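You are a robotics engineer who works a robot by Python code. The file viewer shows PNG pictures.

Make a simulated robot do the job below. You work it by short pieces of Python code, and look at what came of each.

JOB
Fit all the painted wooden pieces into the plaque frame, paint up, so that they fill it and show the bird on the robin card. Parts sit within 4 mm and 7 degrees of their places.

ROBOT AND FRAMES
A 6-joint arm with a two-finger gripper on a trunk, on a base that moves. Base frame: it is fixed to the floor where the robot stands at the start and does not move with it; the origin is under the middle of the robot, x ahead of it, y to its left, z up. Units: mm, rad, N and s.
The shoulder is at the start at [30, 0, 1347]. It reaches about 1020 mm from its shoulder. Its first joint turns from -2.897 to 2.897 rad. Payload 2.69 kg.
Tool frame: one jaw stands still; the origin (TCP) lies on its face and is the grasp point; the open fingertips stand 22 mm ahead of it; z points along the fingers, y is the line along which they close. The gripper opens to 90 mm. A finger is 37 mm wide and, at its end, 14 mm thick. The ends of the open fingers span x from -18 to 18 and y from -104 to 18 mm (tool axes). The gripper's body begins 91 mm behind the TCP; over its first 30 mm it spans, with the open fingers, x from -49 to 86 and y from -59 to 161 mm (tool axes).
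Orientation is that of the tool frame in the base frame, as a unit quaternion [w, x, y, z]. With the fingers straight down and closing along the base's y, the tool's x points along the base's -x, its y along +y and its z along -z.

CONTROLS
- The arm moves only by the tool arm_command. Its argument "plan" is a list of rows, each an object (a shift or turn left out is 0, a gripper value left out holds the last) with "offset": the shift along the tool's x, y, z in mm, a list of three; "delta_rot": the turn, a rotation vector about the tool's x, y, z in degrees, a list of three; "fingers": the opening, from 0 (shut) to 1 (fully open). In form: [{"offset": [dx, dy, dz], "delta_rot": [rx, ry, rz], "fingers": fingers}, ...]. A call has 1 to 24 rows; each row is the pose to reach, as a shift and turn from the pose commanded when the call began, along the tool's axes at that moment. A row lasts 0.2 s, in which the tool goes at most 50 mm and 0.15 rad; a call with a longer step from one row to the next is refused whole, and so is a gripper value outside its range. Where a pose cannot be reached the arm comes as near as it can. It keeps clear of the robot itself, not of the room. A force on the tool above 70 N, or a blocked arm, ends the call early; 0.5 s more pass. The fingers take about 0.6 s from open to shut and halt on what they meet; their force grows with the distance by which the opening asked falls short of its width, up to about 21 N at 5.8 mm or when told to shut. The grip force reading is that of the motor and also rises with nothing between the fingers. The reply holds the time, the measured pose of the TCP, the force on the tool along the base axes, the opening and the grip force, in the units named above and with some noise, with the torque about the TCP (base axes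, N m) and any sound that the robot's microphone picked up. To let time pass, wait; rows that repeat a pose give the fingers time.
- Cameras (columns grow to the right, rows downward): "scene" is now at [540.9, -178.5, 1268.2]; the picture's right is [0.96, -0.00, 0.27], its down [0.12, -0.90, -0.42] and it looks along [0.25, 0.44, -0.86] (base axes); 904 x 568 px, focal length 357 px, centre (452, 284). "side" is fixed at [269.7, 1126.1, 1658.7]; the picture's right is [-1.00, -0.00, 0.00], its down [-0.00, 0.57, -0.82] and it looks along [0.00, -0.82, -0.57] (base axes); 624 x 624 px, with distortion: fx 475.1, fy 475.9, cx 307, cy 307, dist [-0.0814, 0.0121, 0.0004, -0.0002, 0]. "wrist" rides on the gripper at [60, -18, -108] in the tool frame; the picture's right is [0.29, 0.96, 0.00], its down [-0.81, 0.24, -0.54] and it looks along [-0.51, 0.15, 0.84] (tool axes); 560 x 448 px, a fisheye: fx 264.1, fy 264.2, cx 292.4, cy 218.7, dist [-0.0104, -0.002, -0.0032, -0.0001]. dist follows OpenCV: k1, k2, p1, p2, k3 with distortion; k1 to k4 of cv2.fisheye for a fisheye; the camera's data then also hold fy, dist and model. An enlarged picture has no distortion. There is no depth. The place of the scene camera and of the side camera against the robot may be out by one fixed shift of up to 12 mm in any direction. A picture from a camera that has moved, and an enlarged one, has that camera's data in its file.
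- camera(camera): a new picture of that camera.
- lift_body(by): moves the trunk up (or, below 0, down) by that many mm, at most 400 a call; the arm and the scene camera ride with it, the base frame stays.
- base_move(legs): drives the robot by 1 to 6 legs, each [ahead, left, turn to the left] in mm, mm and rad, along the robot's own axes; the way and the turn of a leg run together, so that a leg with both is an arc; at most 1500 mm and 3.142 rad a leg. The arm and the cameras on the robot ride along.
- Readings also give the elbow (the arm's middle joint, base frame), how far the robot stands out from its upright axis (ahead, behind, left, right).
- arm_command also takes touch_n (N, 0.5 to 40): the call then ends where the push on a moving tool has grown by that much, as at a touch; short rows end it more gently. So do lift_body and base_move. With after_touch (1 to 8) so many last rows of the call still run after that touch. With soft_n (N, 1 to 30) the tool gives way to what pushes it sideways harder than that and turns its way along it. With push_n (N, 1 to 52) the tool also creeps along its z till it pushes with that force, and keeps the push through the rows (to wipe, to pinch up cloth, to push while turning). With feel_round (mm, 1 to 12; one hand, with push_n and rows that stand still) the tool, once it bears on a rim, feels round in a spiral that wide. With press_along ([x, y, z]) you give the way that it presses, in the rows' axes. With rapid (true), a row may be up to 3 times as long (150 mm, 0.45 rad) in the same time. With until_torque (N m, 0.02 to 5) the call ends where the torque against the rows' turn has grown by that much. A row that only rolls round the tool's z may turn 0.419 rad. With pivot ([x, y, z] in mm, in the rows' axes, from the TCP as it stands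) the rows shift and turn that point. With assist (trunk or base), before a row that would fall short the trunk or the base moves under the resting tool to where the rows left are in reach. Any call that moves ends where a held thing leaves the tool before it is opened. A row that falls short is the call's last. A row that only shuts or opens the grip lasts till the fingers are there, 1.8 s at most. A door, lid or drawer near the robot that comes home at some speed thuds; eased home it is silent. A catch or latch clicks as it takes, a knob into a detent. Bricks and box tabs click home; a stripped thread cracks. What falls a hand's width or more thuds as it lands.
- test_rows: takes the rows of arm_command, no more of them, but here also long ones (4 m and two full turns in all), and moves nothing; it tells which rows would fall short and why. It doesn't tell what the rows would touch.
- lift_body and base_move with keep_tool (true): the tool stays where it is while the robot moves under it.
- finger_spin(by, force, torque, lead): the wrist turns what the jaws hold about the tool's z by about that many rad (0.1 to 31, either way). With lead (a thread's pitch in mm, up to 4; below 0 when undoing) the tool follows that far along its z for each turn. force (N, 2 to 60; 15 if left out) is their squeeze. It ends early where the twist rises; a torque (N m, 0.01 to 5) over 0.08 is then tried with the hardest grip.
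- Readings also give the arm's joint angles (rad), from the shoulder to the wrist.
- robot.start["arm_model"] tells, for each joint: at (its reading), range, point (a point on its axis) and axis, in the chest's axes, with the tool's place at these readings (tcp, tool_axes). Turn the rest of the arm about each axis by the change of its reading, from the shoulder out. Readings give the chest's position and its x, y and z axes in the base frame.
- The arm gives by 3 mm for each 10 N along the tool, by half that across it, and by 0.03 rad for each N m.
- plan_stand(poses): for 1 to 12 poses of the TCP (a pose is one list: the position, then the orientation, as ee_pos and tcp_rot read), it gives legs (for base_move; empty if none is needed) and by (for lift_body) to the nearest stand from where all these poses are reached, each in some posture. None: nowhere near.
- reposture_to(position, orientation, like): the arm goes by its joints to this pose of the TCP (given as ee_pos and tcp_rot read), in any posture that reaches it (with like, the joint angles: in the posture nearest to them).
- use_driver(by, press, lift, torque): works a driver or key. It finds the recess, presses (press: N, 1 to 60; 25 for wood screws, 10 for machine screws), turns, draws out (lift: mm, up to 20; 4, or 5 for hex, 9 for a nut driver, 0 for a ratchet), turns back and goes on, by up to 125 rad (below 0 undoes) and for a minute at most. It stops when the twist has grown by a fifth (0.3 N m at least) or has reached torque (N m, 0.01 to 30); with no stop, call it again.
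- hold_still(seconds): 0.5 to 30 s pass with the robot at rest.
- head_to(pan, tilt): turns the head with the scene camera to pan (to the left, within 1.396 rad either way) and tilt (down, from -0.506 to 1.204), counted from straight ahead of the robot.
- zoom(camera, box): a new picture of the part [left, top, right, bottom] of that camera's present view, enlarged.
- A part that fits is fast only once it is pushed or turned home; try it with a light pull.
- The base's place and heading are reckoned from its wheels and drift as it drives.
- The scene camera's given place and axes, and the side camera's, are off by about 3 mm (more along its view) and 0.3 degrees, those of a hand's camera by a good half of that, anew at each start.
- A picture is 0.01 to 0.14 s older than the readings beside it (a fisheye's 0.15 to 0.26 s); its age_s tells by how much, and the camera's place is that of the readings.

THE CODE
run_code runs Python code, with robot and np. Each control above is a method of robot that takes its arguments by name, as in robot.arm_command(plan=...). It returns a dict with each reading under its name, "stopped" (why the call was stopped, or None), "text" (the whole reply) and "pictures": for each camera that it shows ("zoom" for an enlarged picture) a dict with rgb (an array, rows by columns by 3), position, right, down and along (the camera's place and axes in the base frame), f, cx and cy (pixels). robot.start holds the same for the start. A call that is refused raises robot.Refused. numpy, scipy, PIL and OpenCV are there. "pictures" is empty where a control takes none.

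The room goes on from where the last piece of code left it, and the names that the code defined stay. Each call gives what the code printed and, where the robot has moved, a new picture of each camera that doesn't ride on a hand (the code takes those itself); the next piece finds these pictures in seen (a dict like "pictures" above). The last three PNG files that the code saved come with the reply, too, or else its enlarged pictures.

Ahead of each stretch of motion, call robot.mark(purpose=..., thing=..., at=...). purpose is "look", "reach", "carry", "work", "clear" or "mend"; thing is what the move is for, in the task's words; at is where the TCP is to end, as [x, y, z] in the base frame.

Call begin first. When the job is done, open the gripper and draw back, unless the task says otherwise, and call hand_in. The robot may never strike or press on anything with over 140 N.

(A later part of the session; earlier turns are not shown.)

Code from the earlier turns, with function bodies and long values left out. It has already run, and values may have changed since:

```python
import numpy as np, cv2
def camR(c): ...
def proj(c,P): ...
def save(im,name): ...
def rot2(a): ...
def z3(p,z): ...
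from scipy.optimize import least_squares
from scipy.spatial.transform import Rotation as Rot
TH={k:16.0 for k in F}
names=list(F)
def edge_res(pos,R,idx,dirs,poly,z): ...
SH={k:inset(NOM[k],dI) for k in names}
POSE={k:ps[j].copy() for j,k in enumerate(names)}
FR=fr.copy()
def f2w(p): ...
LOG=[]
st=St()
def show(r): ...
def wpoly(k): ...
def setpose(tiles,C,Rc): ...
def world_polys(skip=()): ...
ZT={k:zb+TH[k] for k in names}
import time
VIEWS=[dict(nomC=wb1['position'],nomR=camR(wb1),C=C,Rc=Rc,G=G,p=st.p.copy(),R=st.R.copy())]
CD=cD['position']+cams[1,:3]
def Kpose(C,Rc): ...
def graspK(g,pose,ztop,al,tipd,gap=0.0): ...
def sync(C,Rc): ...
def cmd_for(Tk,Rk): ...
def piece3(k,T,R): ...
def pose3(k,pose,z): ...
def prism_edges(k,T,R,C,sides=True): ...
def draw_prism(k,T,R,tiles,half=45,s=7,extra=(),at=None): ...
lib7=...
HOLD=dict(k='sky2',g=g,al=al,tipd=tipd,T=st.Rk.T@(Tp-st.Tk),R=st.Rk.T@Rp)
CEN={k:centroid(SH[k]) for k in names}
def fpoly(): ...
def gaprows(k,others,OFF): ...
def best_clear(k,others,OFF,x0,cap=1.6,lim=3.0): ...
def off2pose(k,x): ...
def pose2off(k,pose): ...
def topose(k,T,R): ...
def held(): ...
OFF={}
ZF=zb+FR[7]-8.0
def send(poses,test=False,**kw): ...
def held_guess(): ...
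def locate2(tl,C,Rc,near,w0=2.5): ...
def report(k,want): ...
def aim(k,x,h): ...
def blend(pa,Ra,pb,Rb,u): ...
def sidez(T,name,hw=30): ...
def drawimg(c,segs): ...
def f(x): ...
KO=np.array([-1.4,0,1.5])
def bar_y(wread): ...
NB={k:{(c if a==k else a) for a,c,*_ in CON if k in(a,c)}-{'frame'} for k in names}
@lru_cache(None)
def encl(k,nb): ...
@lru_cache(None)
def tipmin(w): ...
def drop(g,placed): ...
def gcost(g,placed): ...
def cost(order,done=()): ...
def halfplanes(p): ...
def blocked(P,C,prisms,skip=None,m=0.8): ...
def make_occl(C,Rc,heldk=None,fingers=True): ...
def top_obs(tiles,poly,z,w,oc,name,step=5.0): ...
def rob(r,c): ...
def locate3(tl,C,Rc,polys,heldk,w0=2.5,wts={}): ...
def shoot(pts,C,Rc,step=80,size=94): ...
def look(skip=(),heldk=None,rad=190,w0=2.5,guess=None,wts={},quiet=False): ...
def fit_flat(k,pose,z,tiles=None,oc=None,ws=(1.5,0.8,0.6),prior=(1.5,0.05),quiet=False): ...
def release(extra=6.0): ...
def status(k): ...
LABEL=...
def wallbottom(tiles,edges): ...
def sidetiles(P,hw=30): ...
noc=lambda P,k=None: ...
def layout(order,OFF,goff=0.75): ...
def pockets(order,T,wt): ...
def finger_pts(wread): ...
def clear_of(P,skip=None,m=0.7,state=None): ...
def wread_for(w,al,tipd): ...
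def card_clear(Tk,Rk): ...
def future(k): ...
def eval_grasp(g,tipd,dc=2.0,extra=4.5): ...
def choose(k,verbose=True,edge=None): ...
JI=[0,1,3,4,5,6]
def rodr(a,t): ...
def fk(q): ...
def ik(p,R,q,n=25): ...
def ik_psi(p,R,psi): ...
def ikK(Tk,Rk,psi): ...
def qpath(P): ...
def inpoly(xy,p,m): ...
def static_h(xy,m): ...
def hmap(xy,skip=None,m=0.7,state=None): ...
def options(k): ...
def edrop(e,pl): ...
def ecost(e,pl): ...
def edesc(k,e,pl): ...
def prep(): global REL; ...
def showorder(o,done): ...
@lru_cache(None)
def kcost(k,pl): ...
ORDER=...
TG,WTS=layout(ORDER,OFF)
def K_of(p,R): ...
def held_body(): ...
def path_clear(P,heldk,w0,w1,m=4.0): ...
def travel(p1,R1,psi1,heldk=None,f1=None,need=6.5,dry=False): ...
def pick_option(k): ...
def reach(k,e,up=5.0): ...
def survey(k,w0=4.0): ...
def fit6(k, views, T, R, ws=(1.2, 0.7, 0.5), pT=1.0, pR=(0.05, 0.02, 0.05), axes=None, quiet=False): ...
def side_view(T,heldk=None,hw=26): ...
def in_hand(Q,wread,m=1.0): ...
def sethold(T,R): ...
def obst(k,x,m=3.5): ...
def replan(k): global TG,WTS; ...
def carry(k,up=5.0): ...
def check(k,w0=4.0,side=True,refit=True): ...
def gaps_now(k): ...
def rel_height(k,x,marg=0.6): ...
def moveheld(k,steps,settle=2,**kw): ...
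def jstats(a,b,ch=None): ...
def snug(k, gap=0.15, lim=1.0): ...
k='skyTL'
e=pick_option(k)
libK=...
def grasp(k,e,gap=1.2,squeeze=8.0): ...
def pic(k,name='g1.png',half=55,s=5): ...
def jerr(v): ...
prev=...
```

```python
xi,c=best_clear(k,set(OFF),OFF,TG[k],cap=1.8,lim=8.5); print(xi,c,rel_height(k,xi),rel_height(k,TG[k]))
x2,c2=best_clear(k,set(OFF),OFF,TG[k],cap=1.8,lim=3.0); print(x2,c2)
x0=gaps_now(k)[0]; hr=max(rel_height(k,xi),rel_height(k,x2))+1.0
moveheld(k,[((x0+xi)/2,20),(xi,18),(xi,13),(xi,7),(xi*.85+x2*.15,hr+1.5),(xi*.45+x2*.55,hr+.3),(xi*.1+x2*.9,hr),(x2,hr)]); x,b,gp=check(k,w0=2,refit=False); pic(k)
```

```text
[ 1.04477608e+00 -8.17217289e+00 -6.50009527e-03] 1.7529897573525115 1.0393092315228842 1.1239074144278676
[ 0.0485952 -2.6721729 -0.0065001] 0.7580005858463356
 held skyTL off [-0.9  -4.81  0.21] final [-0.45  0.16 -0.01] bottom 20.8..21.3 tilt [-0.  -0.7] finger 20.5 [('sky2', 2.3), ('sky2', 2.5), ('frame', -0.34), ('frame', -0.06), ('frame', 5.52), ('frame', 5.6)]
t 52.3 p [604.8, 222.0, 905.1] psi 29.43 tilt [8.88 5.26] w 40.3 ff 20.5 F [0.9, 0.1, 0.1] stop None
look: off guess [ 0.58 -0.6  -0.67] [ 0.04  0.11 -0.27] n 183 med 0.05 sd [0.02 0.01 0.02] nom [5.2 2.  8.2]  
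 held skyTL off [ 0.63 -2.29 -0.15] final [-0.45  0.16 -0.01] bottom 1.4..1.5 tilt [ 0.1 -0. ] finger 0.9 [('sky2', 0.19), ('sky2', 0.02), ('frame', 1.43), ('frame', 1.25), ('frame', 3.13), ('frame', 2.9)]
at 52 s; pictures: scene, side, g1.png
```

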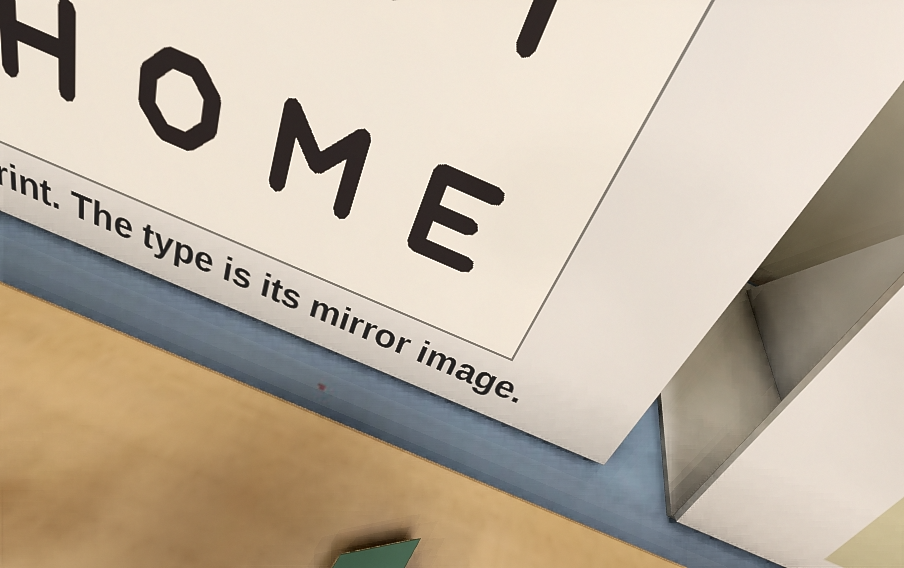

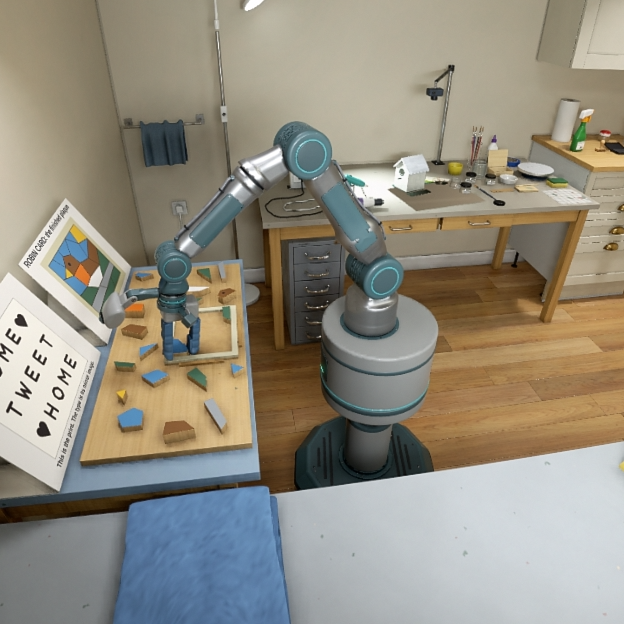

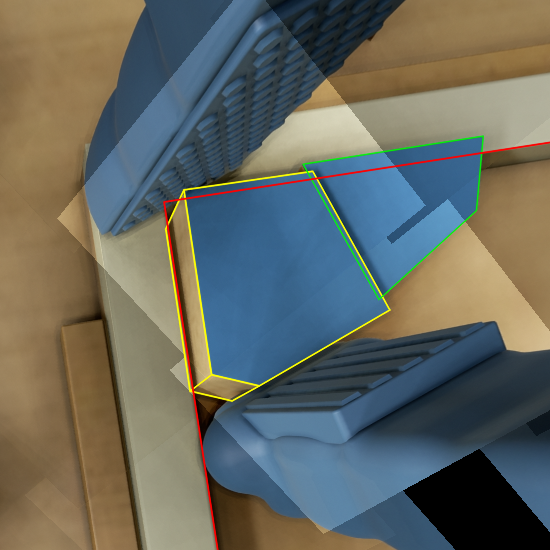

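```python
libL=r'''
def home(k,xt,marg=0.35,n=3):
    x0,b,_=st.last; h=rel_height(k,xt,marg); h0=b.mean(); us={2:(0.6,1),3:(0.45,0.85,1),4:(0.3,0.65,0.9,1)}[n]
    moveheld(k,[(x0+(xt-x0)*u,h0+(h-h0)*u) for u in us]); st.last=check(k,w0=1.5,refit=False); return st.last
def fit_multi(k,views,ws=(1.2,0.7,0.6),prior=(0.7,0.02),quiet=False):
    pose=POSE[k]; z=ZT[k]; c0=rot2(pose[0])@CEN[k]+pose[1:]; x=np.zeros(3); pr=np.array([prior[0],prior[0],prior[1]])
    pol=lambda x:(SH[k]-CEN[k])@rot2(pose[0]+x[2]).T+c0+x[:2]
    for w in ws:
        O=[(tl[0]['position'],camR(tl[0]),top_obs(tl,pol(x),z,w if vi==0 else max(w,0.9),oc,k,step=4.0),vi) for vi,(tl,oc,*_) in enumerate(views)]; O=[o for o in O if o[2] is not None]
        if sum(len(o[2][0]) for o in O)<4: return None
        s=least_squares(lambda x:np.concatenate([rob(edge_res(C,Rc,o[0],o[1],pol(x),z)*o[2]*(1,0.5)[vi],2+3*(w-0.6)) for C,Rc,o,vi in O]+[x/pr]),x,x_scale=pr); x=s.x
    sdv=np.sqrt(np.diag(np.linalg.inv(s.jac.T@s.jac))); ed={}; al=[]
    for C,Rc,o,vi in O:
        res=edge_res(C,Rc,o[0],o[1],pol(x),z); al+=list(res)
        for e in sorted(set(o[0])): ed['ws'[vi]+str(e)]=(int((o[0]==e).sum()),round(float(np.median(res[o[0]==e])),2))
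    if not quiet: print('  fit',k,'d',x[:2].round(2),'%.2fdeg'%np.degrees(x[2]),'sd',sdv[:2].round(2),'%.2f'%np.degrees(sdv[2]),ed)
    th=pose[0]+x[2]; return np.array([th,*(c0+x[:2]-rot2(th)@CEN[k])]),dict(x=x,sd=sdv,med=np.median(np.abs(al)),n=len(al))
def refit(ks,thr=0.2,prior=(0.5,0.012)):
    for j in ks:
        o=fit_multi(j,[(st.tl,st.oc)],prior=prior,quiet=True)
        if o is None or o[1]['n']<6 or o[1]['med']>0.12: continue
        d=np.abs(o[1]['x']*[1,1,30]).max()
        if d>thr: old=OFF[j]; POSE[j]=o[0]; OFF[j]=pose2off(j,o[0]); print('  moved',j,old.round(2),'->',OFF[j].round(2),'sd',o[1]['sd'][:2].round(2),'n',o[1]['n'])
def release(extra=3.8):
    k=HOLD['k']; T,R=held(); f=(st.w+extra)/90
    robot.mark(purpose='clear',thing=LABEL[k],at=(st.cp+[0,0,30]).round(0).tolist())
    r=send([(st.cp,st.cR,f)]*4); show(r)
    POSE[k]=topose(k,T-R[:,2]*TH[k],R); ZT[k]=ZF+TH[k]; OFF[k]=pose2off(k,POSE[k]); HOLD['k']=None
    look(skip=[k],w0=1.5,wts={j:0.4 for j in NB[k]})
    o=fit_multi(k,[(st.tl,st.oc)],ws=(2.0,1.0,0.6),prior=(1.5,0.04))
    if o is not None: POSE[k]=o[0]; OFF[k]=pose2off(k,POSE[k])
    refit([j for j in OFF if j!=k and j in st.res]); status(k)
    T,R=pose3(k,POSE[k],ZT[k]); T2,R2,inf=fit6(k,[(st.tl,st.oc,False),side_view(T,None)[:2]+(False,)],T,R,ws=(1.0,0.6),pT=1.5,pR=(0.06,0.06,0.03),quiet=True)
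    if inf is not None: print('  lie: dz %.2f'%(T2-T)[2],'tilt',np.degrees(R2[:2,2]).round(1),'med %.2f n %d'%(inf['med'],inf['n']))
    st.flat=o is not None and o[1]['med']<0.12 and (inf is None or (abs((T2-T)[2])<1.0 and np.degrees(np.hypot(*R2[:2,2]))<2.5))
    return st.flat
'''
open('libL.py','w').write(libL); exec(libL)
st.last=(x,b,gp); xt=snug(k); xt[1]=max(xt[1],0.4); print(xt)
x,b,gp=home(k,xt)
if np.abs(x-xt).max()<0.55: print(release())
pic(k)
```

```text
[-0.45176838  0.4        -0.00197973]
t 53.4 p [604.2, 224.1, 904.9] psi 29.44 tilt [8.98 5.2 ] w 40.3 ff 20.5 F [-0.5, -0.7, -0.1] stop None
look: off guess [-1.05 -0.06 -0.03] [ 0.02  0.1  -0.27] n 181 med 0.05 sd [0.02 0.01 0.02] nom [4.2 2.4 7.7]  
 held skyTL off [-0.64 -0.75 -0.14] final [-0.45  0.16 -0.01] bottom 0.8..0.9 tilt [ 0.1 -0. ] finger 0.3 [('sky2', 0.84), ('sky2', 0.67), ('frame', 0.15), ('frame', -0.02), ('frame', 1.59), ('frame', 1.36)]
at 53 s; pictures: scene, side, g1.png
```

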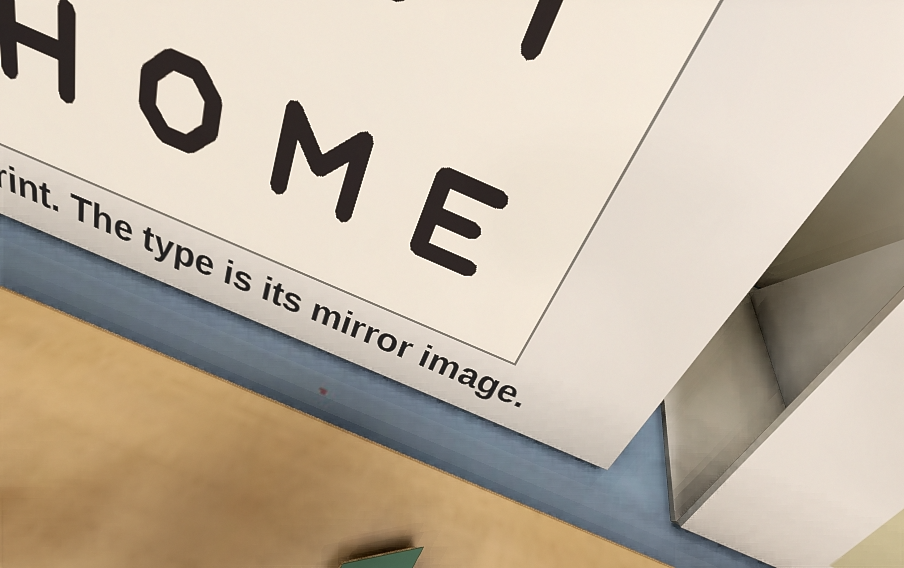

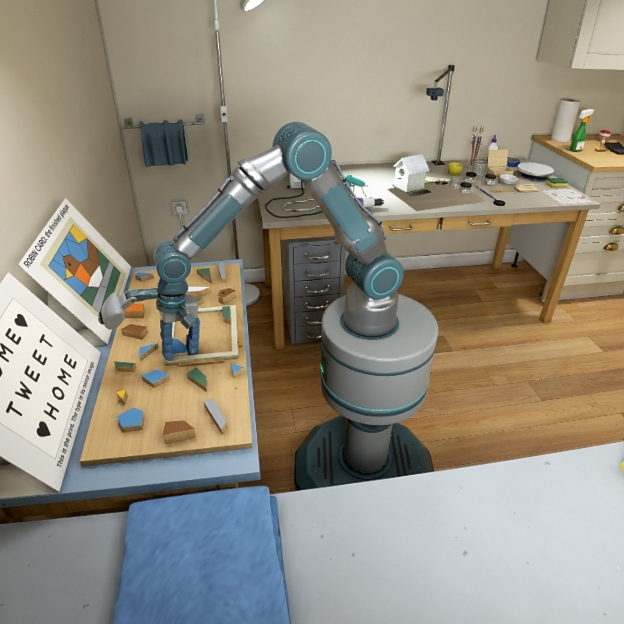

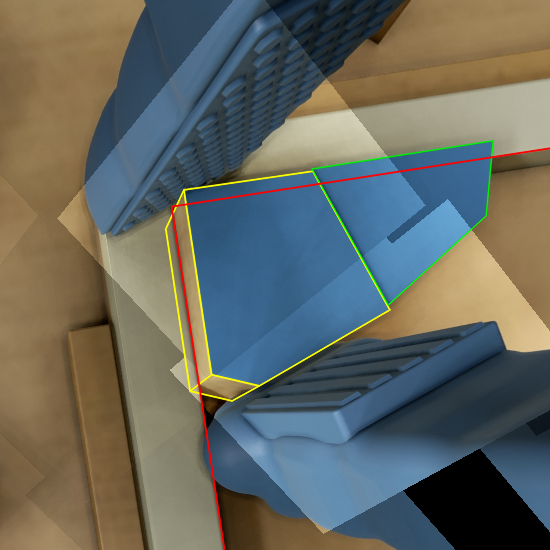

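```python
xt=np.array([-0.6,0.65,-0.05]); x,b,gp=home(k,xt,n=2)
if np.abs(x-xt).max()<0.55: print(release())
pic(k)
```

```text
t 54.3 p [606.0, 226.0, 905.9] psi 29.61 tilt [8.91 5.11] w 40.3 ff 20.5 F [-0.7, -1.6, 1.3] stop None
look: off guess [-0.09  0.28  0.23] [ 0.03  0.12 -0.05] n 181 med 0.10 sd [0.02 0.02 0.02] nom [4.2 1.7 8.6] {'gb1': (22, 0.22)} 
 held skyTL off [-0.93  0.53 -0.08] final [-0.45  0.16 -0.01] bottom 1.8..1.9 tilt [ 0.1 -0. ] finger 1.3 [('sky2', 0.61), ('sky2', 0.51), ('frame', -0.17), ('frame', -0.26), ('frame', 0.28), ('frame', 0.11)]
t 55.3 p [606.1, 226.5, 906.4] psi 30.01 tilt [8.7  5.26] w 44.7 ff 0.0 F [-0.1, -0.2, 0.3] stop None
look: off guess [0.13 0.54 0.54] [-0.04  0.05  0.51] n 191 med 0.10 sd [0.02 0.02 0.02] nom [4.2 0.9 8.1] {'tail': (4, 0.2), 'gb1': (22, 0.26)} 
  fit skyTL d [-0.22 -0.24] 0.44deg sd [0.02 0.02] 0.11 {'w0': (8, -0.0), 'w1': (1, -0.01), 'w2': (6, 0.02), 'w3': (7, -0.01), 'w4': (4, 0.02)}
  placed skyTL off [-0.72  0.28  0.15] target [-0.45  0.16 -0.01] gaps [('sky2', 0.38), ('sky2', 0.52), ('frame', -0.11), ('frame', 0.09), ('frame', 0.46), ('frame', 0.49)]
  lie: dz -0.22 tilt [-0.5  0. ] med 0.02 n 45
True
at 55 s; pictures: scene, side, g1.png
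```

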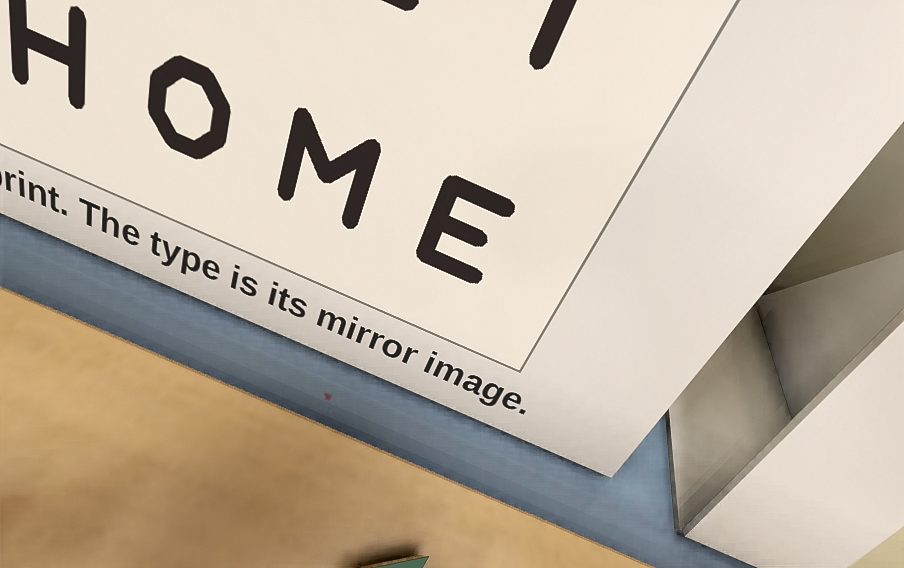

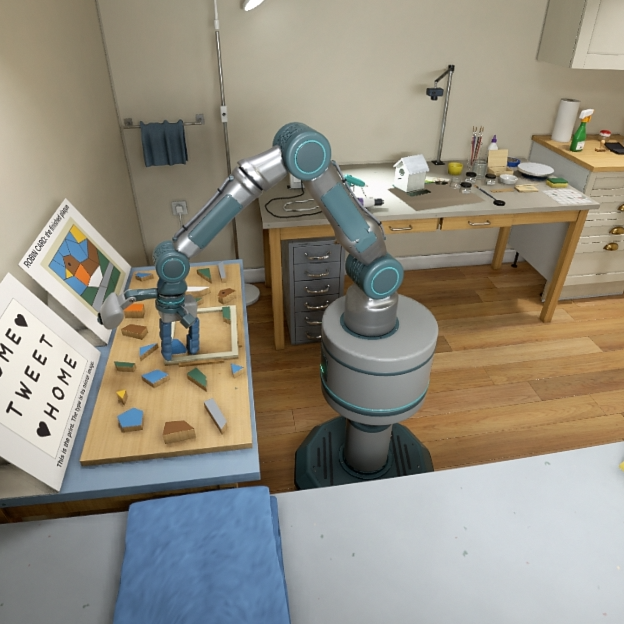

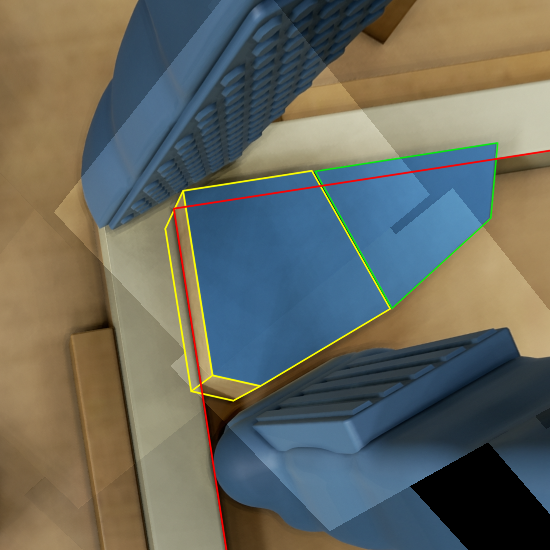

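```python
libM=r'''
def frame_shift(apply=True):
    v=VIEWS[-1]; G=v['G']; pol=v['polys']; C0,R0_=v['C'],v['Rc']; grp=[k for k in G if k in('fin','fout') or k in OFF]; rest=[k for k in G if k not in grp]
    if sum(len(G[k][0]) for k in grp)<20 or sum(len(G[k][0]) for k in rest)<20: return False
    c=FR[1:3].copy(); mv=lambda p,x:(p-c)@rot2(x[8]).T+c+x[6:8]
    def rs(x): return {k:edge_res(C0+x[:3],R0_@Rot.from_rotvec(x[3:6]).as_matrix().T,*G[k][:2],mv(pol[k][0],x) if k in grp else pol[k][0],pol[k][1]) for k in G}
    s=least_squares(lambda x:np.concatenate([rob(r*G[k][2],3.0) for k,r in rs(x).items()]+[x[6:]/[.4,.4,.003]]),np.zeros(9),x_scale=[1,1,1,.005,.005,.005,1,1,.005]); x=s.x
    sd_=np.sqrt(np.diag(np.linalg.inv(s.jac.T@s.jac))); med=np.median(np.abs(np.concatenate(list(rs(x).values()))))
    big=np.abs(x[6:]*[1,1,90]).max()>0.22
    if big or not apply: print('  frame shift',x[6:8].round(2),'%.2fdeg'%np.degrees(x[8]),'sd',sd_[6:8].round(2),'med %.3f'%med)
    if big and apply:
        FR[0]+=x[8]; FR[1:3]+=x[6:8]
        for k in OFF: POSE[k]=off2pose(k,OFF[k])
        C,Rc=C0+x[:3],R0_@Rot.from_rotvec(x[3:6]).as_matrix().T; hk=HOLD.get('k') if HOLD.get('k') not in OFF else None
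        C,Rc,G,res=locate3(st.tl,C,Rc,{k:w for k,w in world_polys().items() if k in pol},hk,1.0)
        sync(C,Rc); st.tl=setpose(st.tl,C,Rc); st.oc=make_occl(C,Rc,hk); st.res=res; v.update(C=C,Rc=Rc,G=G,polys={k:world_polys()[k] for k in G})
        md=np.median(np.abs(np.concatenate(list(res.values())))); st.ok=md<0.12; print('  refit med %.3f'%md); return True
    return False
_look0=look
def look(*a,**kw):
    _look0(*a,**kw); frame_shift()
'''
open('libM.py','w').write(libM); exec(libM)
frame_shift(); print({k:(len(v),float(np.median(np.abs(v)).round(2))) for k,v in st.res.items()})
for j in('skyTL','sky2'):
    o=fit_multi(j,[(st.tl,st.oc)]); POSE[j]=o[0]; OFF[j]=pose2off(j,o[0]); status(j)
save(np.zeros((8,8,3),np.uint8),'g1.png')
```

```text
frame shift [0.23 0.41] 0.03deg sd [0.04 0.03] med 0.039
  refit med 0.040
{'sky2': (17, 0.04), 'skyBig': (31, 0.09), 'skyL': (29, 0.02), 'beak': (3, 0.06), 'tail': (5, 0.03), 'grL': (11, 0.03), 'gb1': (22, 0.06), 'fin': (29, 0.04), 'fout': (45, 0.03)}
  fit skyTL d [-0.01 -0.15] -0.04deg sd [0.02 0.02] 0.11 {'w0': (8, 0.0), 'w1': (1, -0.01), 'w2': (6, 0.02), 'w3': (7, -0.01), 'w4': (4, 0.02)}
  placed skyTL off [-0.57  0.24  0.13] target [-0.45  0.16 -0.01] gaps [('sky2', 0.26), ('sky2', 0.38), ('frame', 0.05), ('frame', 0.22), ('frame', 0.5), ('frame', 0.51)]
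  fit sky2 d [ 0.01 -0.01] 0.10deg sd [0.02 0.03] 0.12 {'w0': (7, 0.03), 'w1': (5, 0.03), 'w2': (3, 0.04), 'w3': (8, 0.02)}
  placed sky2 off [-0.81  0.14  0.07] target [-0.82  0.13  0.02] gaps [('skyTL', 0.31), ('skyTL', 0.37), ('frame', 0.56), ('frame', 0.69)]
at 55 s; pictures: g1.png
```

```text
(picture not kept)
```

```python
libN=r'''
def fetch(k,e=None):
    e=e or pick_option(k); reach(k,e); survey(k); grasp(k,e); pic(k,'g1.png'); carry(k); st.last=check(k); pic(k,'g2.png')
def replan(k):
    global TG,WTS
    TG,WTS=layout(ORDER,OFF)
    if WTS[k]: return best_clear(k,set(OFF),OFF,TG[k],cap=3,lim=3.0)
    h0=rel_height(k,TG[k]); best=None
    for lim in (2,3,4.5,6.5,9):
        xi,c=best_clear(k,set(OFF),OFF,TG[k],cap=2.0,lim=lim)
        if best is None or c>best[1]+0.1: best=(xi,c)
        if c>1.85: break
    return best
def lower(k):
    xi=HOLD['xi']; xt=snug(k); x0,b,_=st.last; h0=b.mean(); A,bb,_=gaprows(k,set(OFF),OFF)
    u=1.0
    while u>0.3 and len(bb) and (A@(xt+(xi-xt)*(u-0.05))+bb).min()>0.9 and np.linalg.norm((xi-xt)[:2])*(u-0.05)>1.3: u-=0.05
    x2=xt+(xi-xt)*u; h1=rel_height(k,xi)+1.0; h2=max(rel_height(k,x2),rel_height(k,(xi+x2)/2),rel_height(k,xt))+0.7; h1=max(h1,h2); top=obst(k,xi,1.5)
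    steps=[(x0*.4+xi*.6,h0-0.5),(xi,max(h0-2.5,min(h0-1,top+2)))]; hh=steps[-1][1]; n=max(1,int(np.ceil((hh-h1-1)/5)))
    steps+=[(xi,hh+(h1+1-hh)*(i+1)/n) for i in range(n)]
    d=np.linalg.norm((x2-xi)[:2]); steps+=[(xi+(x2-xi)*v,h1+(h2-h1)*v) for v in((0.35,0.8,1) if d>2 else (1,))]
    print(' lower via',xi.round(1),'to',x2.round(1),'h %.1f %.1f'%(h1,h2),'obstacle %.0f'%top)
    moveheld(k,steps); st.last=check(k,w0=2,refit=False)
    if abs(st.last[1].mean()-h2)>1.6 or st.r['contact_force'][2]>4: raise RuntimeError('did not go down as planned')
def seat(k,tol=0.5,tries=2,xt=None):
    xt=snug(k) if xt is None else xt; A,bb,_=gaprows(k,set(OFF),OFF); Fa,Fb,_=gaprows(k,set(names)-set(OFF)-{k},TG)
    def good(x): return (np.abs(x-xt).max()<tol or (len(Fb) and (Fa@(x-TG[k])).min()>-0.35 and np.abs(x-xt).max()<1.0)) and st.last[1].min()<rel_height(k,x)+1.3
    for i in range(tries):
        x=st.last[0]
        if good(x): break
        d=(xt-x)*[1,1,0]; home(k,xt+d/max(np.linalg.norm(d),1e-6)*(0.35 if i==0 else 0.1),n=3 if np.linalg.norm(d)>1.5 else 2)
    if not good(st.last[0]): raise RuntimeError('not home')
    ok=release(); pic(k,'g3.png')
    if not ok: raise RuntimeError('does not lie flat')
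'''
open('libN.py','w').write(libN); exec(libN)
k='gb1'; fetch(k)
```

```text
gb1: e1 side2 s30 w16.1 xc11 com-5 marg3 tip11.5 lean16 pick0.9 card35 drop3.7 psi 264>189 
travel rows 20 rapid True dpsi 234 zc+24 clear 9.7 card 45 q6min 0.71 lim 0.48
t 59.9 p [721.5, 253.3, 912.0] psi 263.34 tilt [ -1.36 -15.72] w 20.6 ff 0.1 F [-1.0, -0.5, -1.2] stop None
look: off guess [ 0.38  0.74 -0.86] [ 0.14 -0.28 -0.31] n 150 med 0.09 sd [0.04 0.03 0.03] nom [3.  2.9 8.7]  
  frame shift [-0.35  0.14] -0.11deg sd [0.05 0.05] med 0.083
  refit med 0.082
  flat gb1 d [0.11 0.  ] 0.06deg sd [0.05 0.02] 0.08 {0: (2, -0.03), 1: (13, 0.05), 2: (4, -0.02), 3: (3, 0.07)}
t 62.1 p [719.5, 252.0, 893.0] psi 263.97 tilt [ -1.63 -15.82] w 15.1 ff 16.7 F [0.2, -0.5, 0.7] stop None
  expected w 15.5
look: off guess [-0.28 -0.38 -0.5 ] [-0.1  -0.22  0.13] n 125 med 0.06 sd [0.05 0.04 0.02] nom [2.2 4.1 7.8]  
  K err [-0.23  0.25  0.59] dz -0.50
  flat gb1 d [-0.22 -0.1 ] -0.59deg sd [0.05 0.04] 0.10 {0: (2, 0.02), 1: (2, -0.08), 2: (4, 0.0), 3: (3, -0.02)}
  fit6 gb1 d [0.01 0.04 0.1 ] [ 1.7 -0.2  0.3] sd [0.08 0.1  0.17] [0.5 0.3 0.3] {'w0': (2, 0.01), 'w1': (2, 0.01), 'w2': (4, 0.01), 'w3': (3, 0.0), 'wb2': (3, 0.04), 's0': (2, 0.18), 's1': (2, -0.02), 's3': (2, -0.11), 'sb0': (2, -0.07), 'sb3': (1, -0.47)}
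  in K [[-28.5, -12.7, 4.1], [-28.7, 1.1, 8.5], [27.1, 1.9, 9.2], [12.8, -13.6, 4.1]]
 insert at [1.28 1.22 0.06] clear 1.97 final [ 0.12 -0.44  0.11] hover 13.0
travel rows 12 rapid False dpsi -75 zc+29 clear 6.6 card 38 q6min 1.15 lim 0.48
t 65.1 p [470.6, 172.1, 913.6] psi 189.44 tilt [-17.45  -3.46] w 15.1 ff 16.9 F [0.4, -0.5, 0.0] stop None
look: off guess [ 2.37 -0.49  1.47] [-0.22 -0.   -0.07] n 57 med 0.10 sd [0.06 0.06 0.06] nom [4.4 5.8 8.4]  
  fit6 gb1 d [ 0.13 -0.13 -0.56] [0.6 0.6 0.1] sd [0.09 0.08 0.14] [0.4 0.3 0.2] {'w0': (2, -0.05), 'w1': (2, -0.08), 'w2': (4, -0.08), 'w3': (3, -0.06), 'wb2': (3, 0.0), 's0': (2, 0.05), 's1': (2, -0.23), 's3': (4, 0.19), 'sb0': (2, -0.48)}
 held gb1 off [2.21 3.48 0.03] final [ 0.12 -0.44  0.11] bottom 14.4..14.6 tilt [-0.   0.2] finger 12.3 [('frame', 2.92), ('frame', 2.94), ('frame', 4.26), ('frame', 4.19)]
at 65 s; pictures: scene, side, g1.png, g2.png
```

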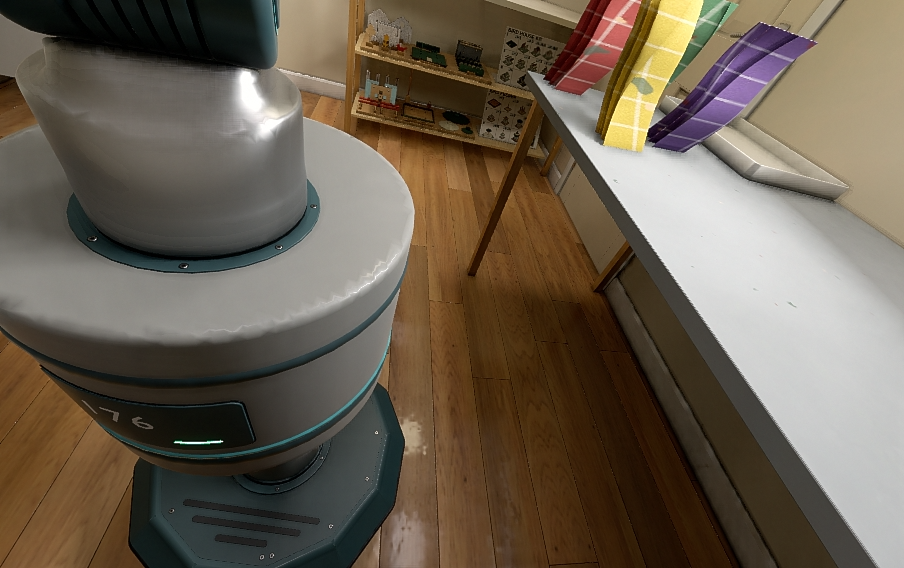

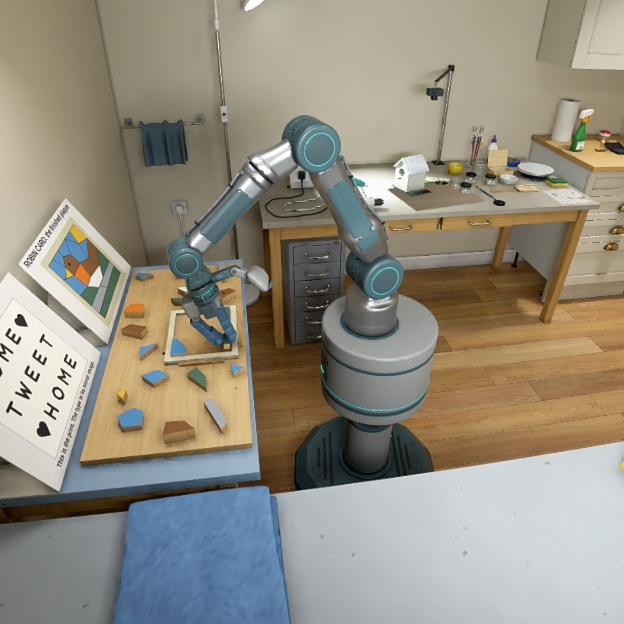

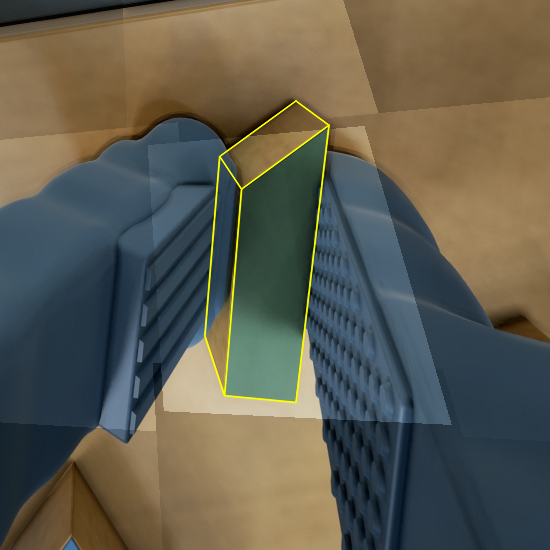

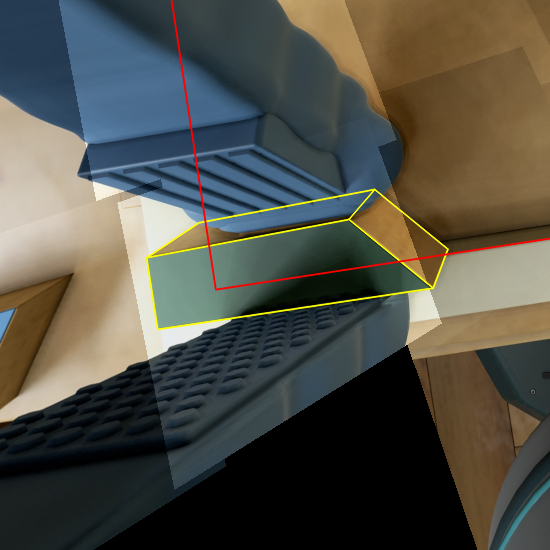

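```python
FR[0]-=np.radians(-0.11); FR[1:3]-=[-0.35,0.14]
for j in OFF: POSE[j]=off2pose(j,OFF[j])
libM=libM.replace("    if sum(len(G[k][0]) for k in grp)<20","    if np.linalg.norm(st.Tk[:2]-FR[1:3])>135 or sum(len(G[k][0]) for k in grp)<30").replace("    if big and apply:","    if big and apply and med<0.065 and sd_[6:8].max()<0.1:").replace("_look0=look\n",""); exec(libM)
_hid=lib7[lib7.index('def hidden'):lib7.index('def seg_obs')].replace("<RB+m","<9.6+0.3*m").replace("(y<-46+m)","(y<-46.5)"); exec(_hid)
st.last=check(k,w0=1.5); print({j:(len(v),float(np.median(v).round(2)),float(np.median(np.abs(v)).round(2))) for j,v in st.res.items()},st.sd)
frame_shift(False)
def dbg(name='g1.png'):
    im=cv2.resize(st.base['rgb'],None,fx=2,fy=2); v=VIEWS[-1]
    for j,g_ in v['G'].items():
        uv=proj(st.base,v['C']+g_[1]@v['Rc']*100)*2
        for u,r_ in zip(uv,st.res[j]): cv2.circle(im,(int(u[0]),int(u[1])),2,(0,255,0) if abs(r_)<0.15 else (255,0,0),-1)
    save(im,name)
dbg()
```

```text
look: off guess [ 0.35 -0.21  0.13] [0.01 0.09 0.11] n 57 med 0.10 sd [0.07 0.06 0.06] nom [5.  5.6 8.4]  
  frame shift [-0.27  0.18] -0.11deg sd [0.2  0.12] med 0.091
  fit6 gb1 d [-0.06 -0.15 -0.41] [ 0.1  0.8 -0.4] sd [0.08 0.05 0.11] [0.3 0.2 0.1] {'w0': (2, -0.03), 'w1': (2, -0.01), 'w2': (4, -0.07), 'w3': (9, 0.01), 'wb2': (3, 0.04), 's0': (2, -0.02), 's1': (2, -0.03), 's2': (1, 0.07), 's3': (3, 0.05), 'sb0': (1, -0.53)}
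 held gb1 off [2.31 3.73 0.21] final [ 0.12 -0.44  0.11] bottom 14.5..15.6 tilt [-0.1  1. ] finger 12.4 [('frame', 2.97), ('frame', 3.09), ('frame', 4.36), ('frame', 4.64)]
{'skyTL': (2, 0.02, 0.02), 'sky2': (3, 0.05, 0.05), 'skyTri': (15, -0.05, 0.05), 'grL': (9, -0.01, 0.03), 'gb3': (6, 0.03, 0.13), 'fin': (9, 0.11, 0.11), 'fout': (13, 0.12, 0.12)} [0.06536735 0.0561415  0.05937073 0.00049505 0.0008083  0.00027077]
  frame shift [-0.27  0.18] -0.11deg sd [0.2  0.12] med 0.091
at 65 s; pictures: g1.png
```

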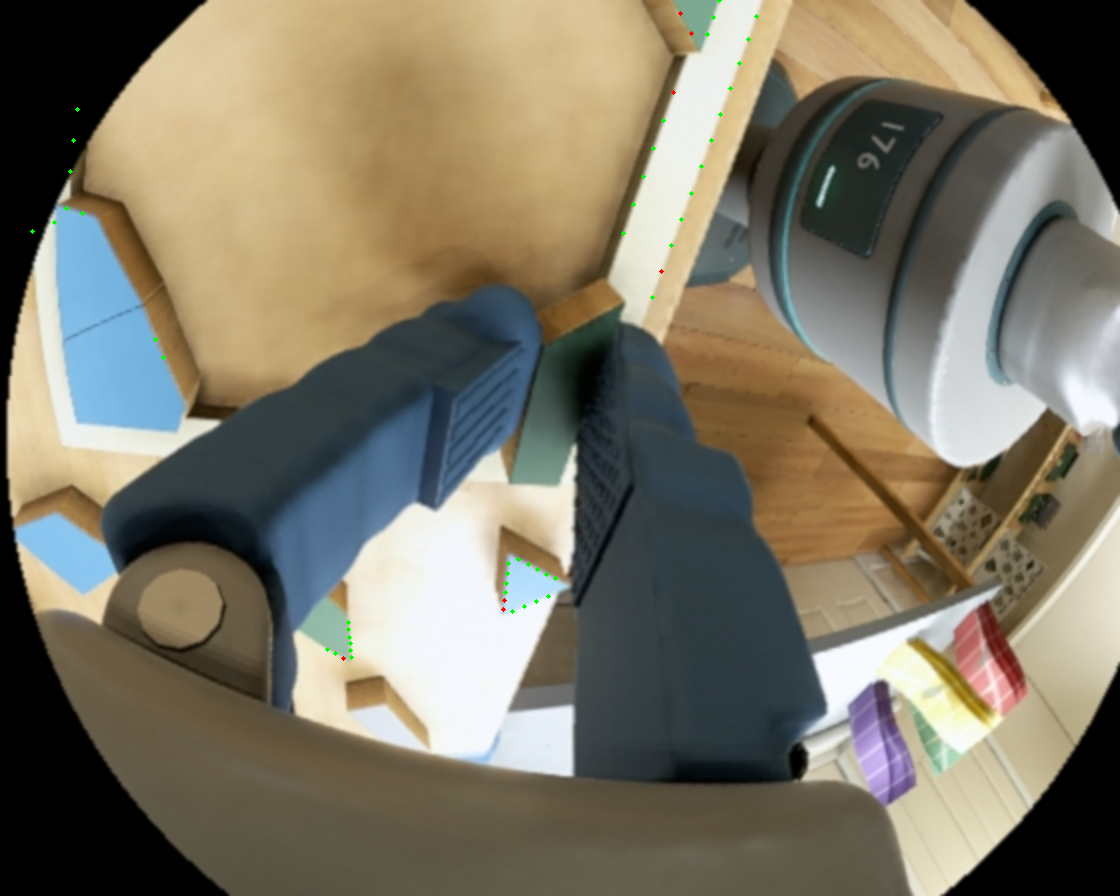

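```python
libO=r'''
def shoot(pts,C,Rc,step=80):
    base=robot.camera(camera='wrist')['pictures']['wrist']
    uv=proj(setpose([base],C,Rc)[0],pts); uv=uv[(np.hypot(uv[:,0]-292,uv[:,1]-219)<283)&(uv[:,0]<555)&(uv[:,1]>2)&(uv[:,1]<375)]; tl=[]; cells=set()
    for u,v in uv:
        i,j=int(u//step),int(v//step); s=step if np.hypot((i+.5)*step-292,(j+.5)*step-219)<215 else step/2; cells.add((int(u//s),int(v//s),s))
    for i,j,s in sorted(cells):
        size=s+12; x=min(max(0,i*s-6),560-size); y=min(max(0,j*s-6),448-size)
        z=robot.zoom(camera='wrist',box=[x,y,x+size,y+size])['pictures']['zoom']
        if z['f']>150: tl.append(z)
    return base,tl
def check(k,w0=4.0,side=True,refit=True):
    look(heldk=k,w0=w0)
    if not st.ok: look(heldk=k,w0=6.0,guess=(st.Tk,st.Rk))
    if not st.ok: raise RuntimeError('lost')
    if refit:
        if '0' not in HOLD: HOLD['0']=(HOLD['T'],HOLD['R'])
        T,R=st.Tk+st.Rk@HOLD['0'][0],st.Rk@HOLD['0'][1]; v=[(st.tl,st.oc,True)]+([side_view(T,k)] if side else [])
        T,R,inf=fit6(k,v,T,R,pT=0.2,pR=(0.01,0.005,0.008))
        if inf is not None and inf['med']<0.09: sethold(T,R)
    return gaps_now(k)
'''
open('libO.py','w').write(libO); exec(libO)
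t0=time.time(); st.last=check(k,w0=1.5); print(time.time()-t0,len(st.tl)); frame_shift(False); dbg()
```

```text
look: off guess [-0.05  0.11 -0.08] [-0.01 -0.02  0.01] n 88 med 0.06 sd [0.04 0.03 0.04] nom [4.9 5.8 8.4]  
  fit6 gb1 d [ 0.04 -0.05 -0.17] [ 0.   0.2 -0.1] sd [0.07 0.04 0.1 ] [0.3 0.2 0.1] {'w0': (2, -0.02), 'w1': (2, -0.02), 'w2': (4, -0.05), 'w3': (9, 0.0), 'wb2': (3, 0.03), 's0': (2, -0.06), 's1': (2, -0.03), 's2': (1, -0.02), 's3': (3, 0.06), 'sb0': (1, -0.52)}
 held gb1 off [2.28 3.76 0.27] final [ 0.12 -0.44  0.11] bottom 14.6..15.7 tilt [-0.2  1.2] finger 12.4 [('frame', 2.93), ('frame', 3.07), ('frame', 4.34), ('frame', 4.72)]
37.90400767326355 24
  frame shift [-0.11  0.16] -0.09deg sd [0.19 0.11] med 0.069
at 65 s; pictures: g1.png
```

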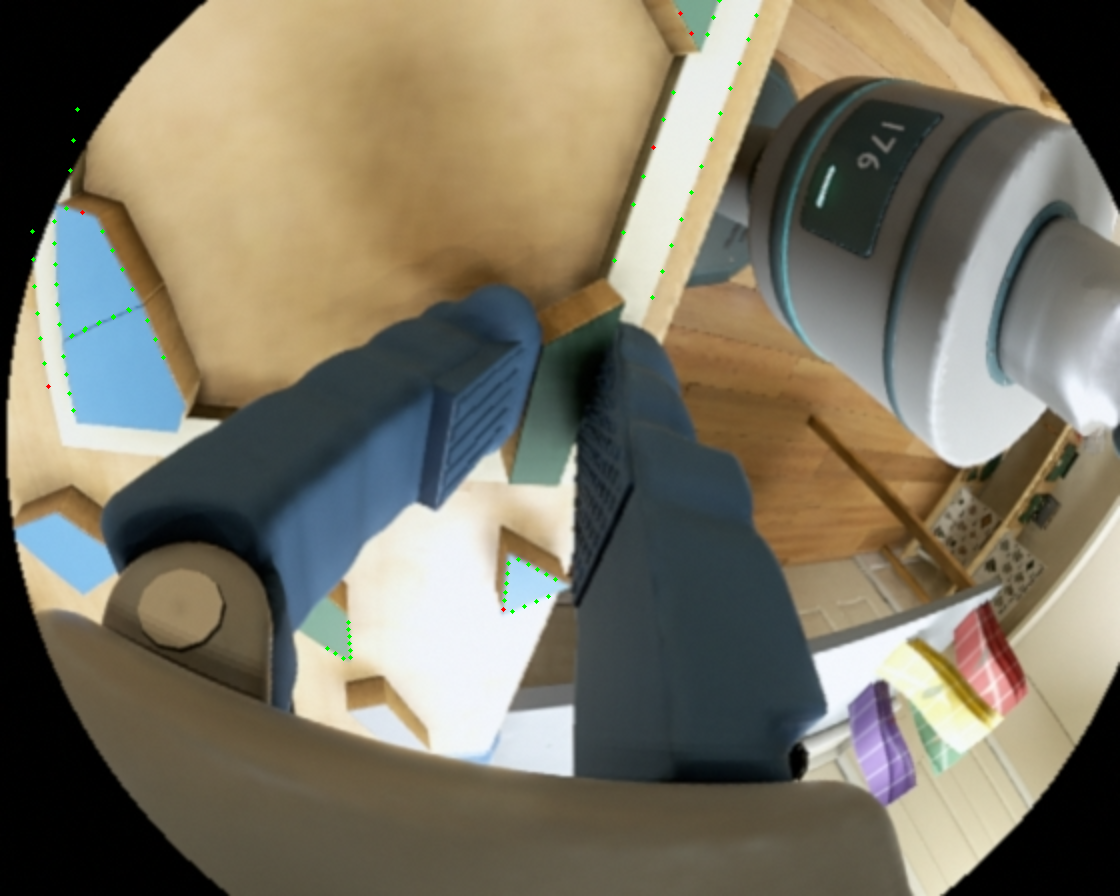

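```python
vg=[v for v in VIEWS if np.linalg.norm(v['cp'][:2]-[719,252])<6 and v['cp'][2]<897][-1]; Tg,Rg=Kpose(vg['C'],vg['Rc']); T,R=pose3(k,POSE[k],ZT[k]); HOLD['0']=(Rg.T@(T-Tg),Rg.T@R); HOLD['T'],HOLD['R']=HOLD['0']
gaps_now(k); T,R=held()
T1,R1,_=fit6(k,[(st.tl,st.oc,True)],T,R,pT=0.3,pR=(0.03,0.005,0.01)); sv=side_view(T,k); fit6(k,[(st.tl,st.oc,True),sv],T1,R1,pT=0.01,pR=(1e-4,)*3)
sethold(T1,R1); HOLD['0']=(HOLD['T'],HOLD['R']); st.last=gaps_now(k)
fp=z3(world_polys()['fout'][0],ZF+8)
save(drawimg(sv[0][0],[(np.array([T1+R1@a,T1+R1@b]),(255,255,0)) for _,a,b in prism_edges(k,T1,R1,CD)]+[(fp,(255,0,0)),(z3(f2w(fpoly()),ZF+8),(255,0,0))]),'g1.png')
```

```text
held gb1 off [2.09 3.1  0.17] final [ 0.12 -0.44  0.11] bottom 14.2..15.1 tilt [1.7 0.7] finger 12.4 [('frame', 2.76), ('frame', 2.85), ('frame', 3.76), ('frame', 3.96)]
  fit6 gb1 d [-0.19 -0.01 -0.12] [ 1.7  0.4 -0.1] sd [0.12 0.08 0.19] [0.4 0.2 0.1] {'w0': (2, -0.01), 'w1': (2, 0.02), 'w2': (4, -0.08), 'w3': (9, 0.01), 'wb2': (3, 0.12)}
  fit6 gb1 d [ 0. -0. -0.] [0. 0. 0.] sd [0.01 0.01 0.01] [0. 0. 0.] {'w0': (2, -0.01), 'w1': (2, 0.02), 'w2': (4, -0.08), 'w3': (9, 0.01), 'wb2': (3, 0.12), 's0': (2, -0.33), 's1': (2, -0.16), 's2': (1, 0.5), 's3': (4, 0.18)}
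 held gb1 off [2.01 3.59 0.2 ] final [ 0.12 -0.44  0.11] bottom 14.3..15.2 tilt [-0.   0.9] finger 12.4 [('frame', 2.68), ('frame', 2.79), ('frame', 4.22), ('frame', 4.47)]
at 65 s; pictures: g1.png
```

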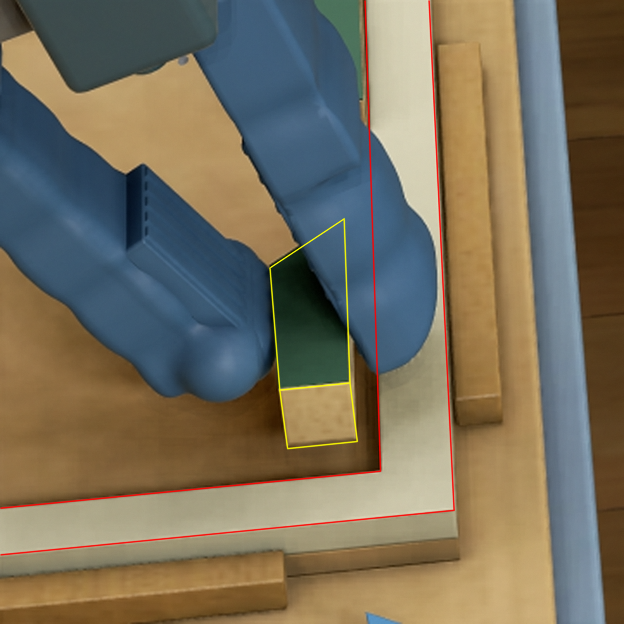

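```python
lower(k); seat(k)
```

```text
lower via [1.3 1.2 0.1] to [0.8 0.6 0.1] h 5.3 5.0 obstacle 0
t 66.6 p [466.6, 173.9, 901.9] psi 189.24 tilt [-17.07  -2.42] w 15.1 ff 16.7 F [-0.2, -0.5, -0.2] stop None
look: off guess [-0.84 -0.34 -1.47] [ 0.12 -0.37 -0.18] n 72 med 0.06 sd [0.04 0.03 0.04] nom [5.6 6.1 6.7] {'gb3': (4, 0.2)} 
  frame shift [-0.24 -0.08] -0.06deg sd [0.19 0.11] med 0.069
 held gb1 off [ 1.03 -0.07 -0.02] final [ 0.12 -0.44  0.11] bottom 3.4..3.6 tilt [-0.4 -0.1] finger -0.2 [('frame', 1.74), ('frame', 1.74), ('frame', 0.74), ('frame', 0.59)]
t 67.5 p [467.0, 174.2, 903.5] psi 189.74 tilt [-17.67  -2.7 ] w 15.1 ff 16.6 F [-0.6, 0.2, 0.2] stop None
look: off guess [ 0.8  -0.48  0.1 ] [0.04 0.18 0.28] n 73 med 0.07 sd [0.04 0.03 0.04] nom [5.4 6.5 8.1]  
  frame shift [-0.24 -0.06] -0.05deg sd [0.19 0.11] med 0.072
 held gb1 off [0.25 0.04 0.24] final [ 0.12 -0.44  0.11] bottom 4.1..4.2 tilt [ 0.2 -0. ] finger 0.4 [('frame', 0.9), ('frame', 1.03), ('frame', 0.64), ('frame', 0.97)]
t 69.0 p [466.4, 175.0, 904.2] psi 189.31 tilt [-17.22  -2.6 ] w 15.1 ff 16.9 F [-0.4, -1.8, -0.3] stop None
look: off guess [-0.48  1.06  0.22] [ 0.04 -0.23 -0.19] n 74 med 0.07 sd [0.04 0.03 0.05] nom [5.7 5.1 9. ]  
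  frame shift [-0.28  0.08] -0.08deg sd [0.18 0.11] med 0.077
 held gb1 off [-1.13 -0.75 -0.  ] final [ 0.12 -0.44  0.11] bottom 4.2..4.3 tilt [-0.2 -0. ] finger 0.5 [('frame', -0.42), ('frame', -0.41), ('frame', 0.05), ('frame', -0.07)]
Traceback (most recent call last):
  File "code75", line 1, in <module>
    lower(k); seat(k)
              ~~~~^^^
RuntimeError: not home
at 69 s; pictures: scene, side, 976_zoom.png, 977_zoom.png, 978_zoom.png
```

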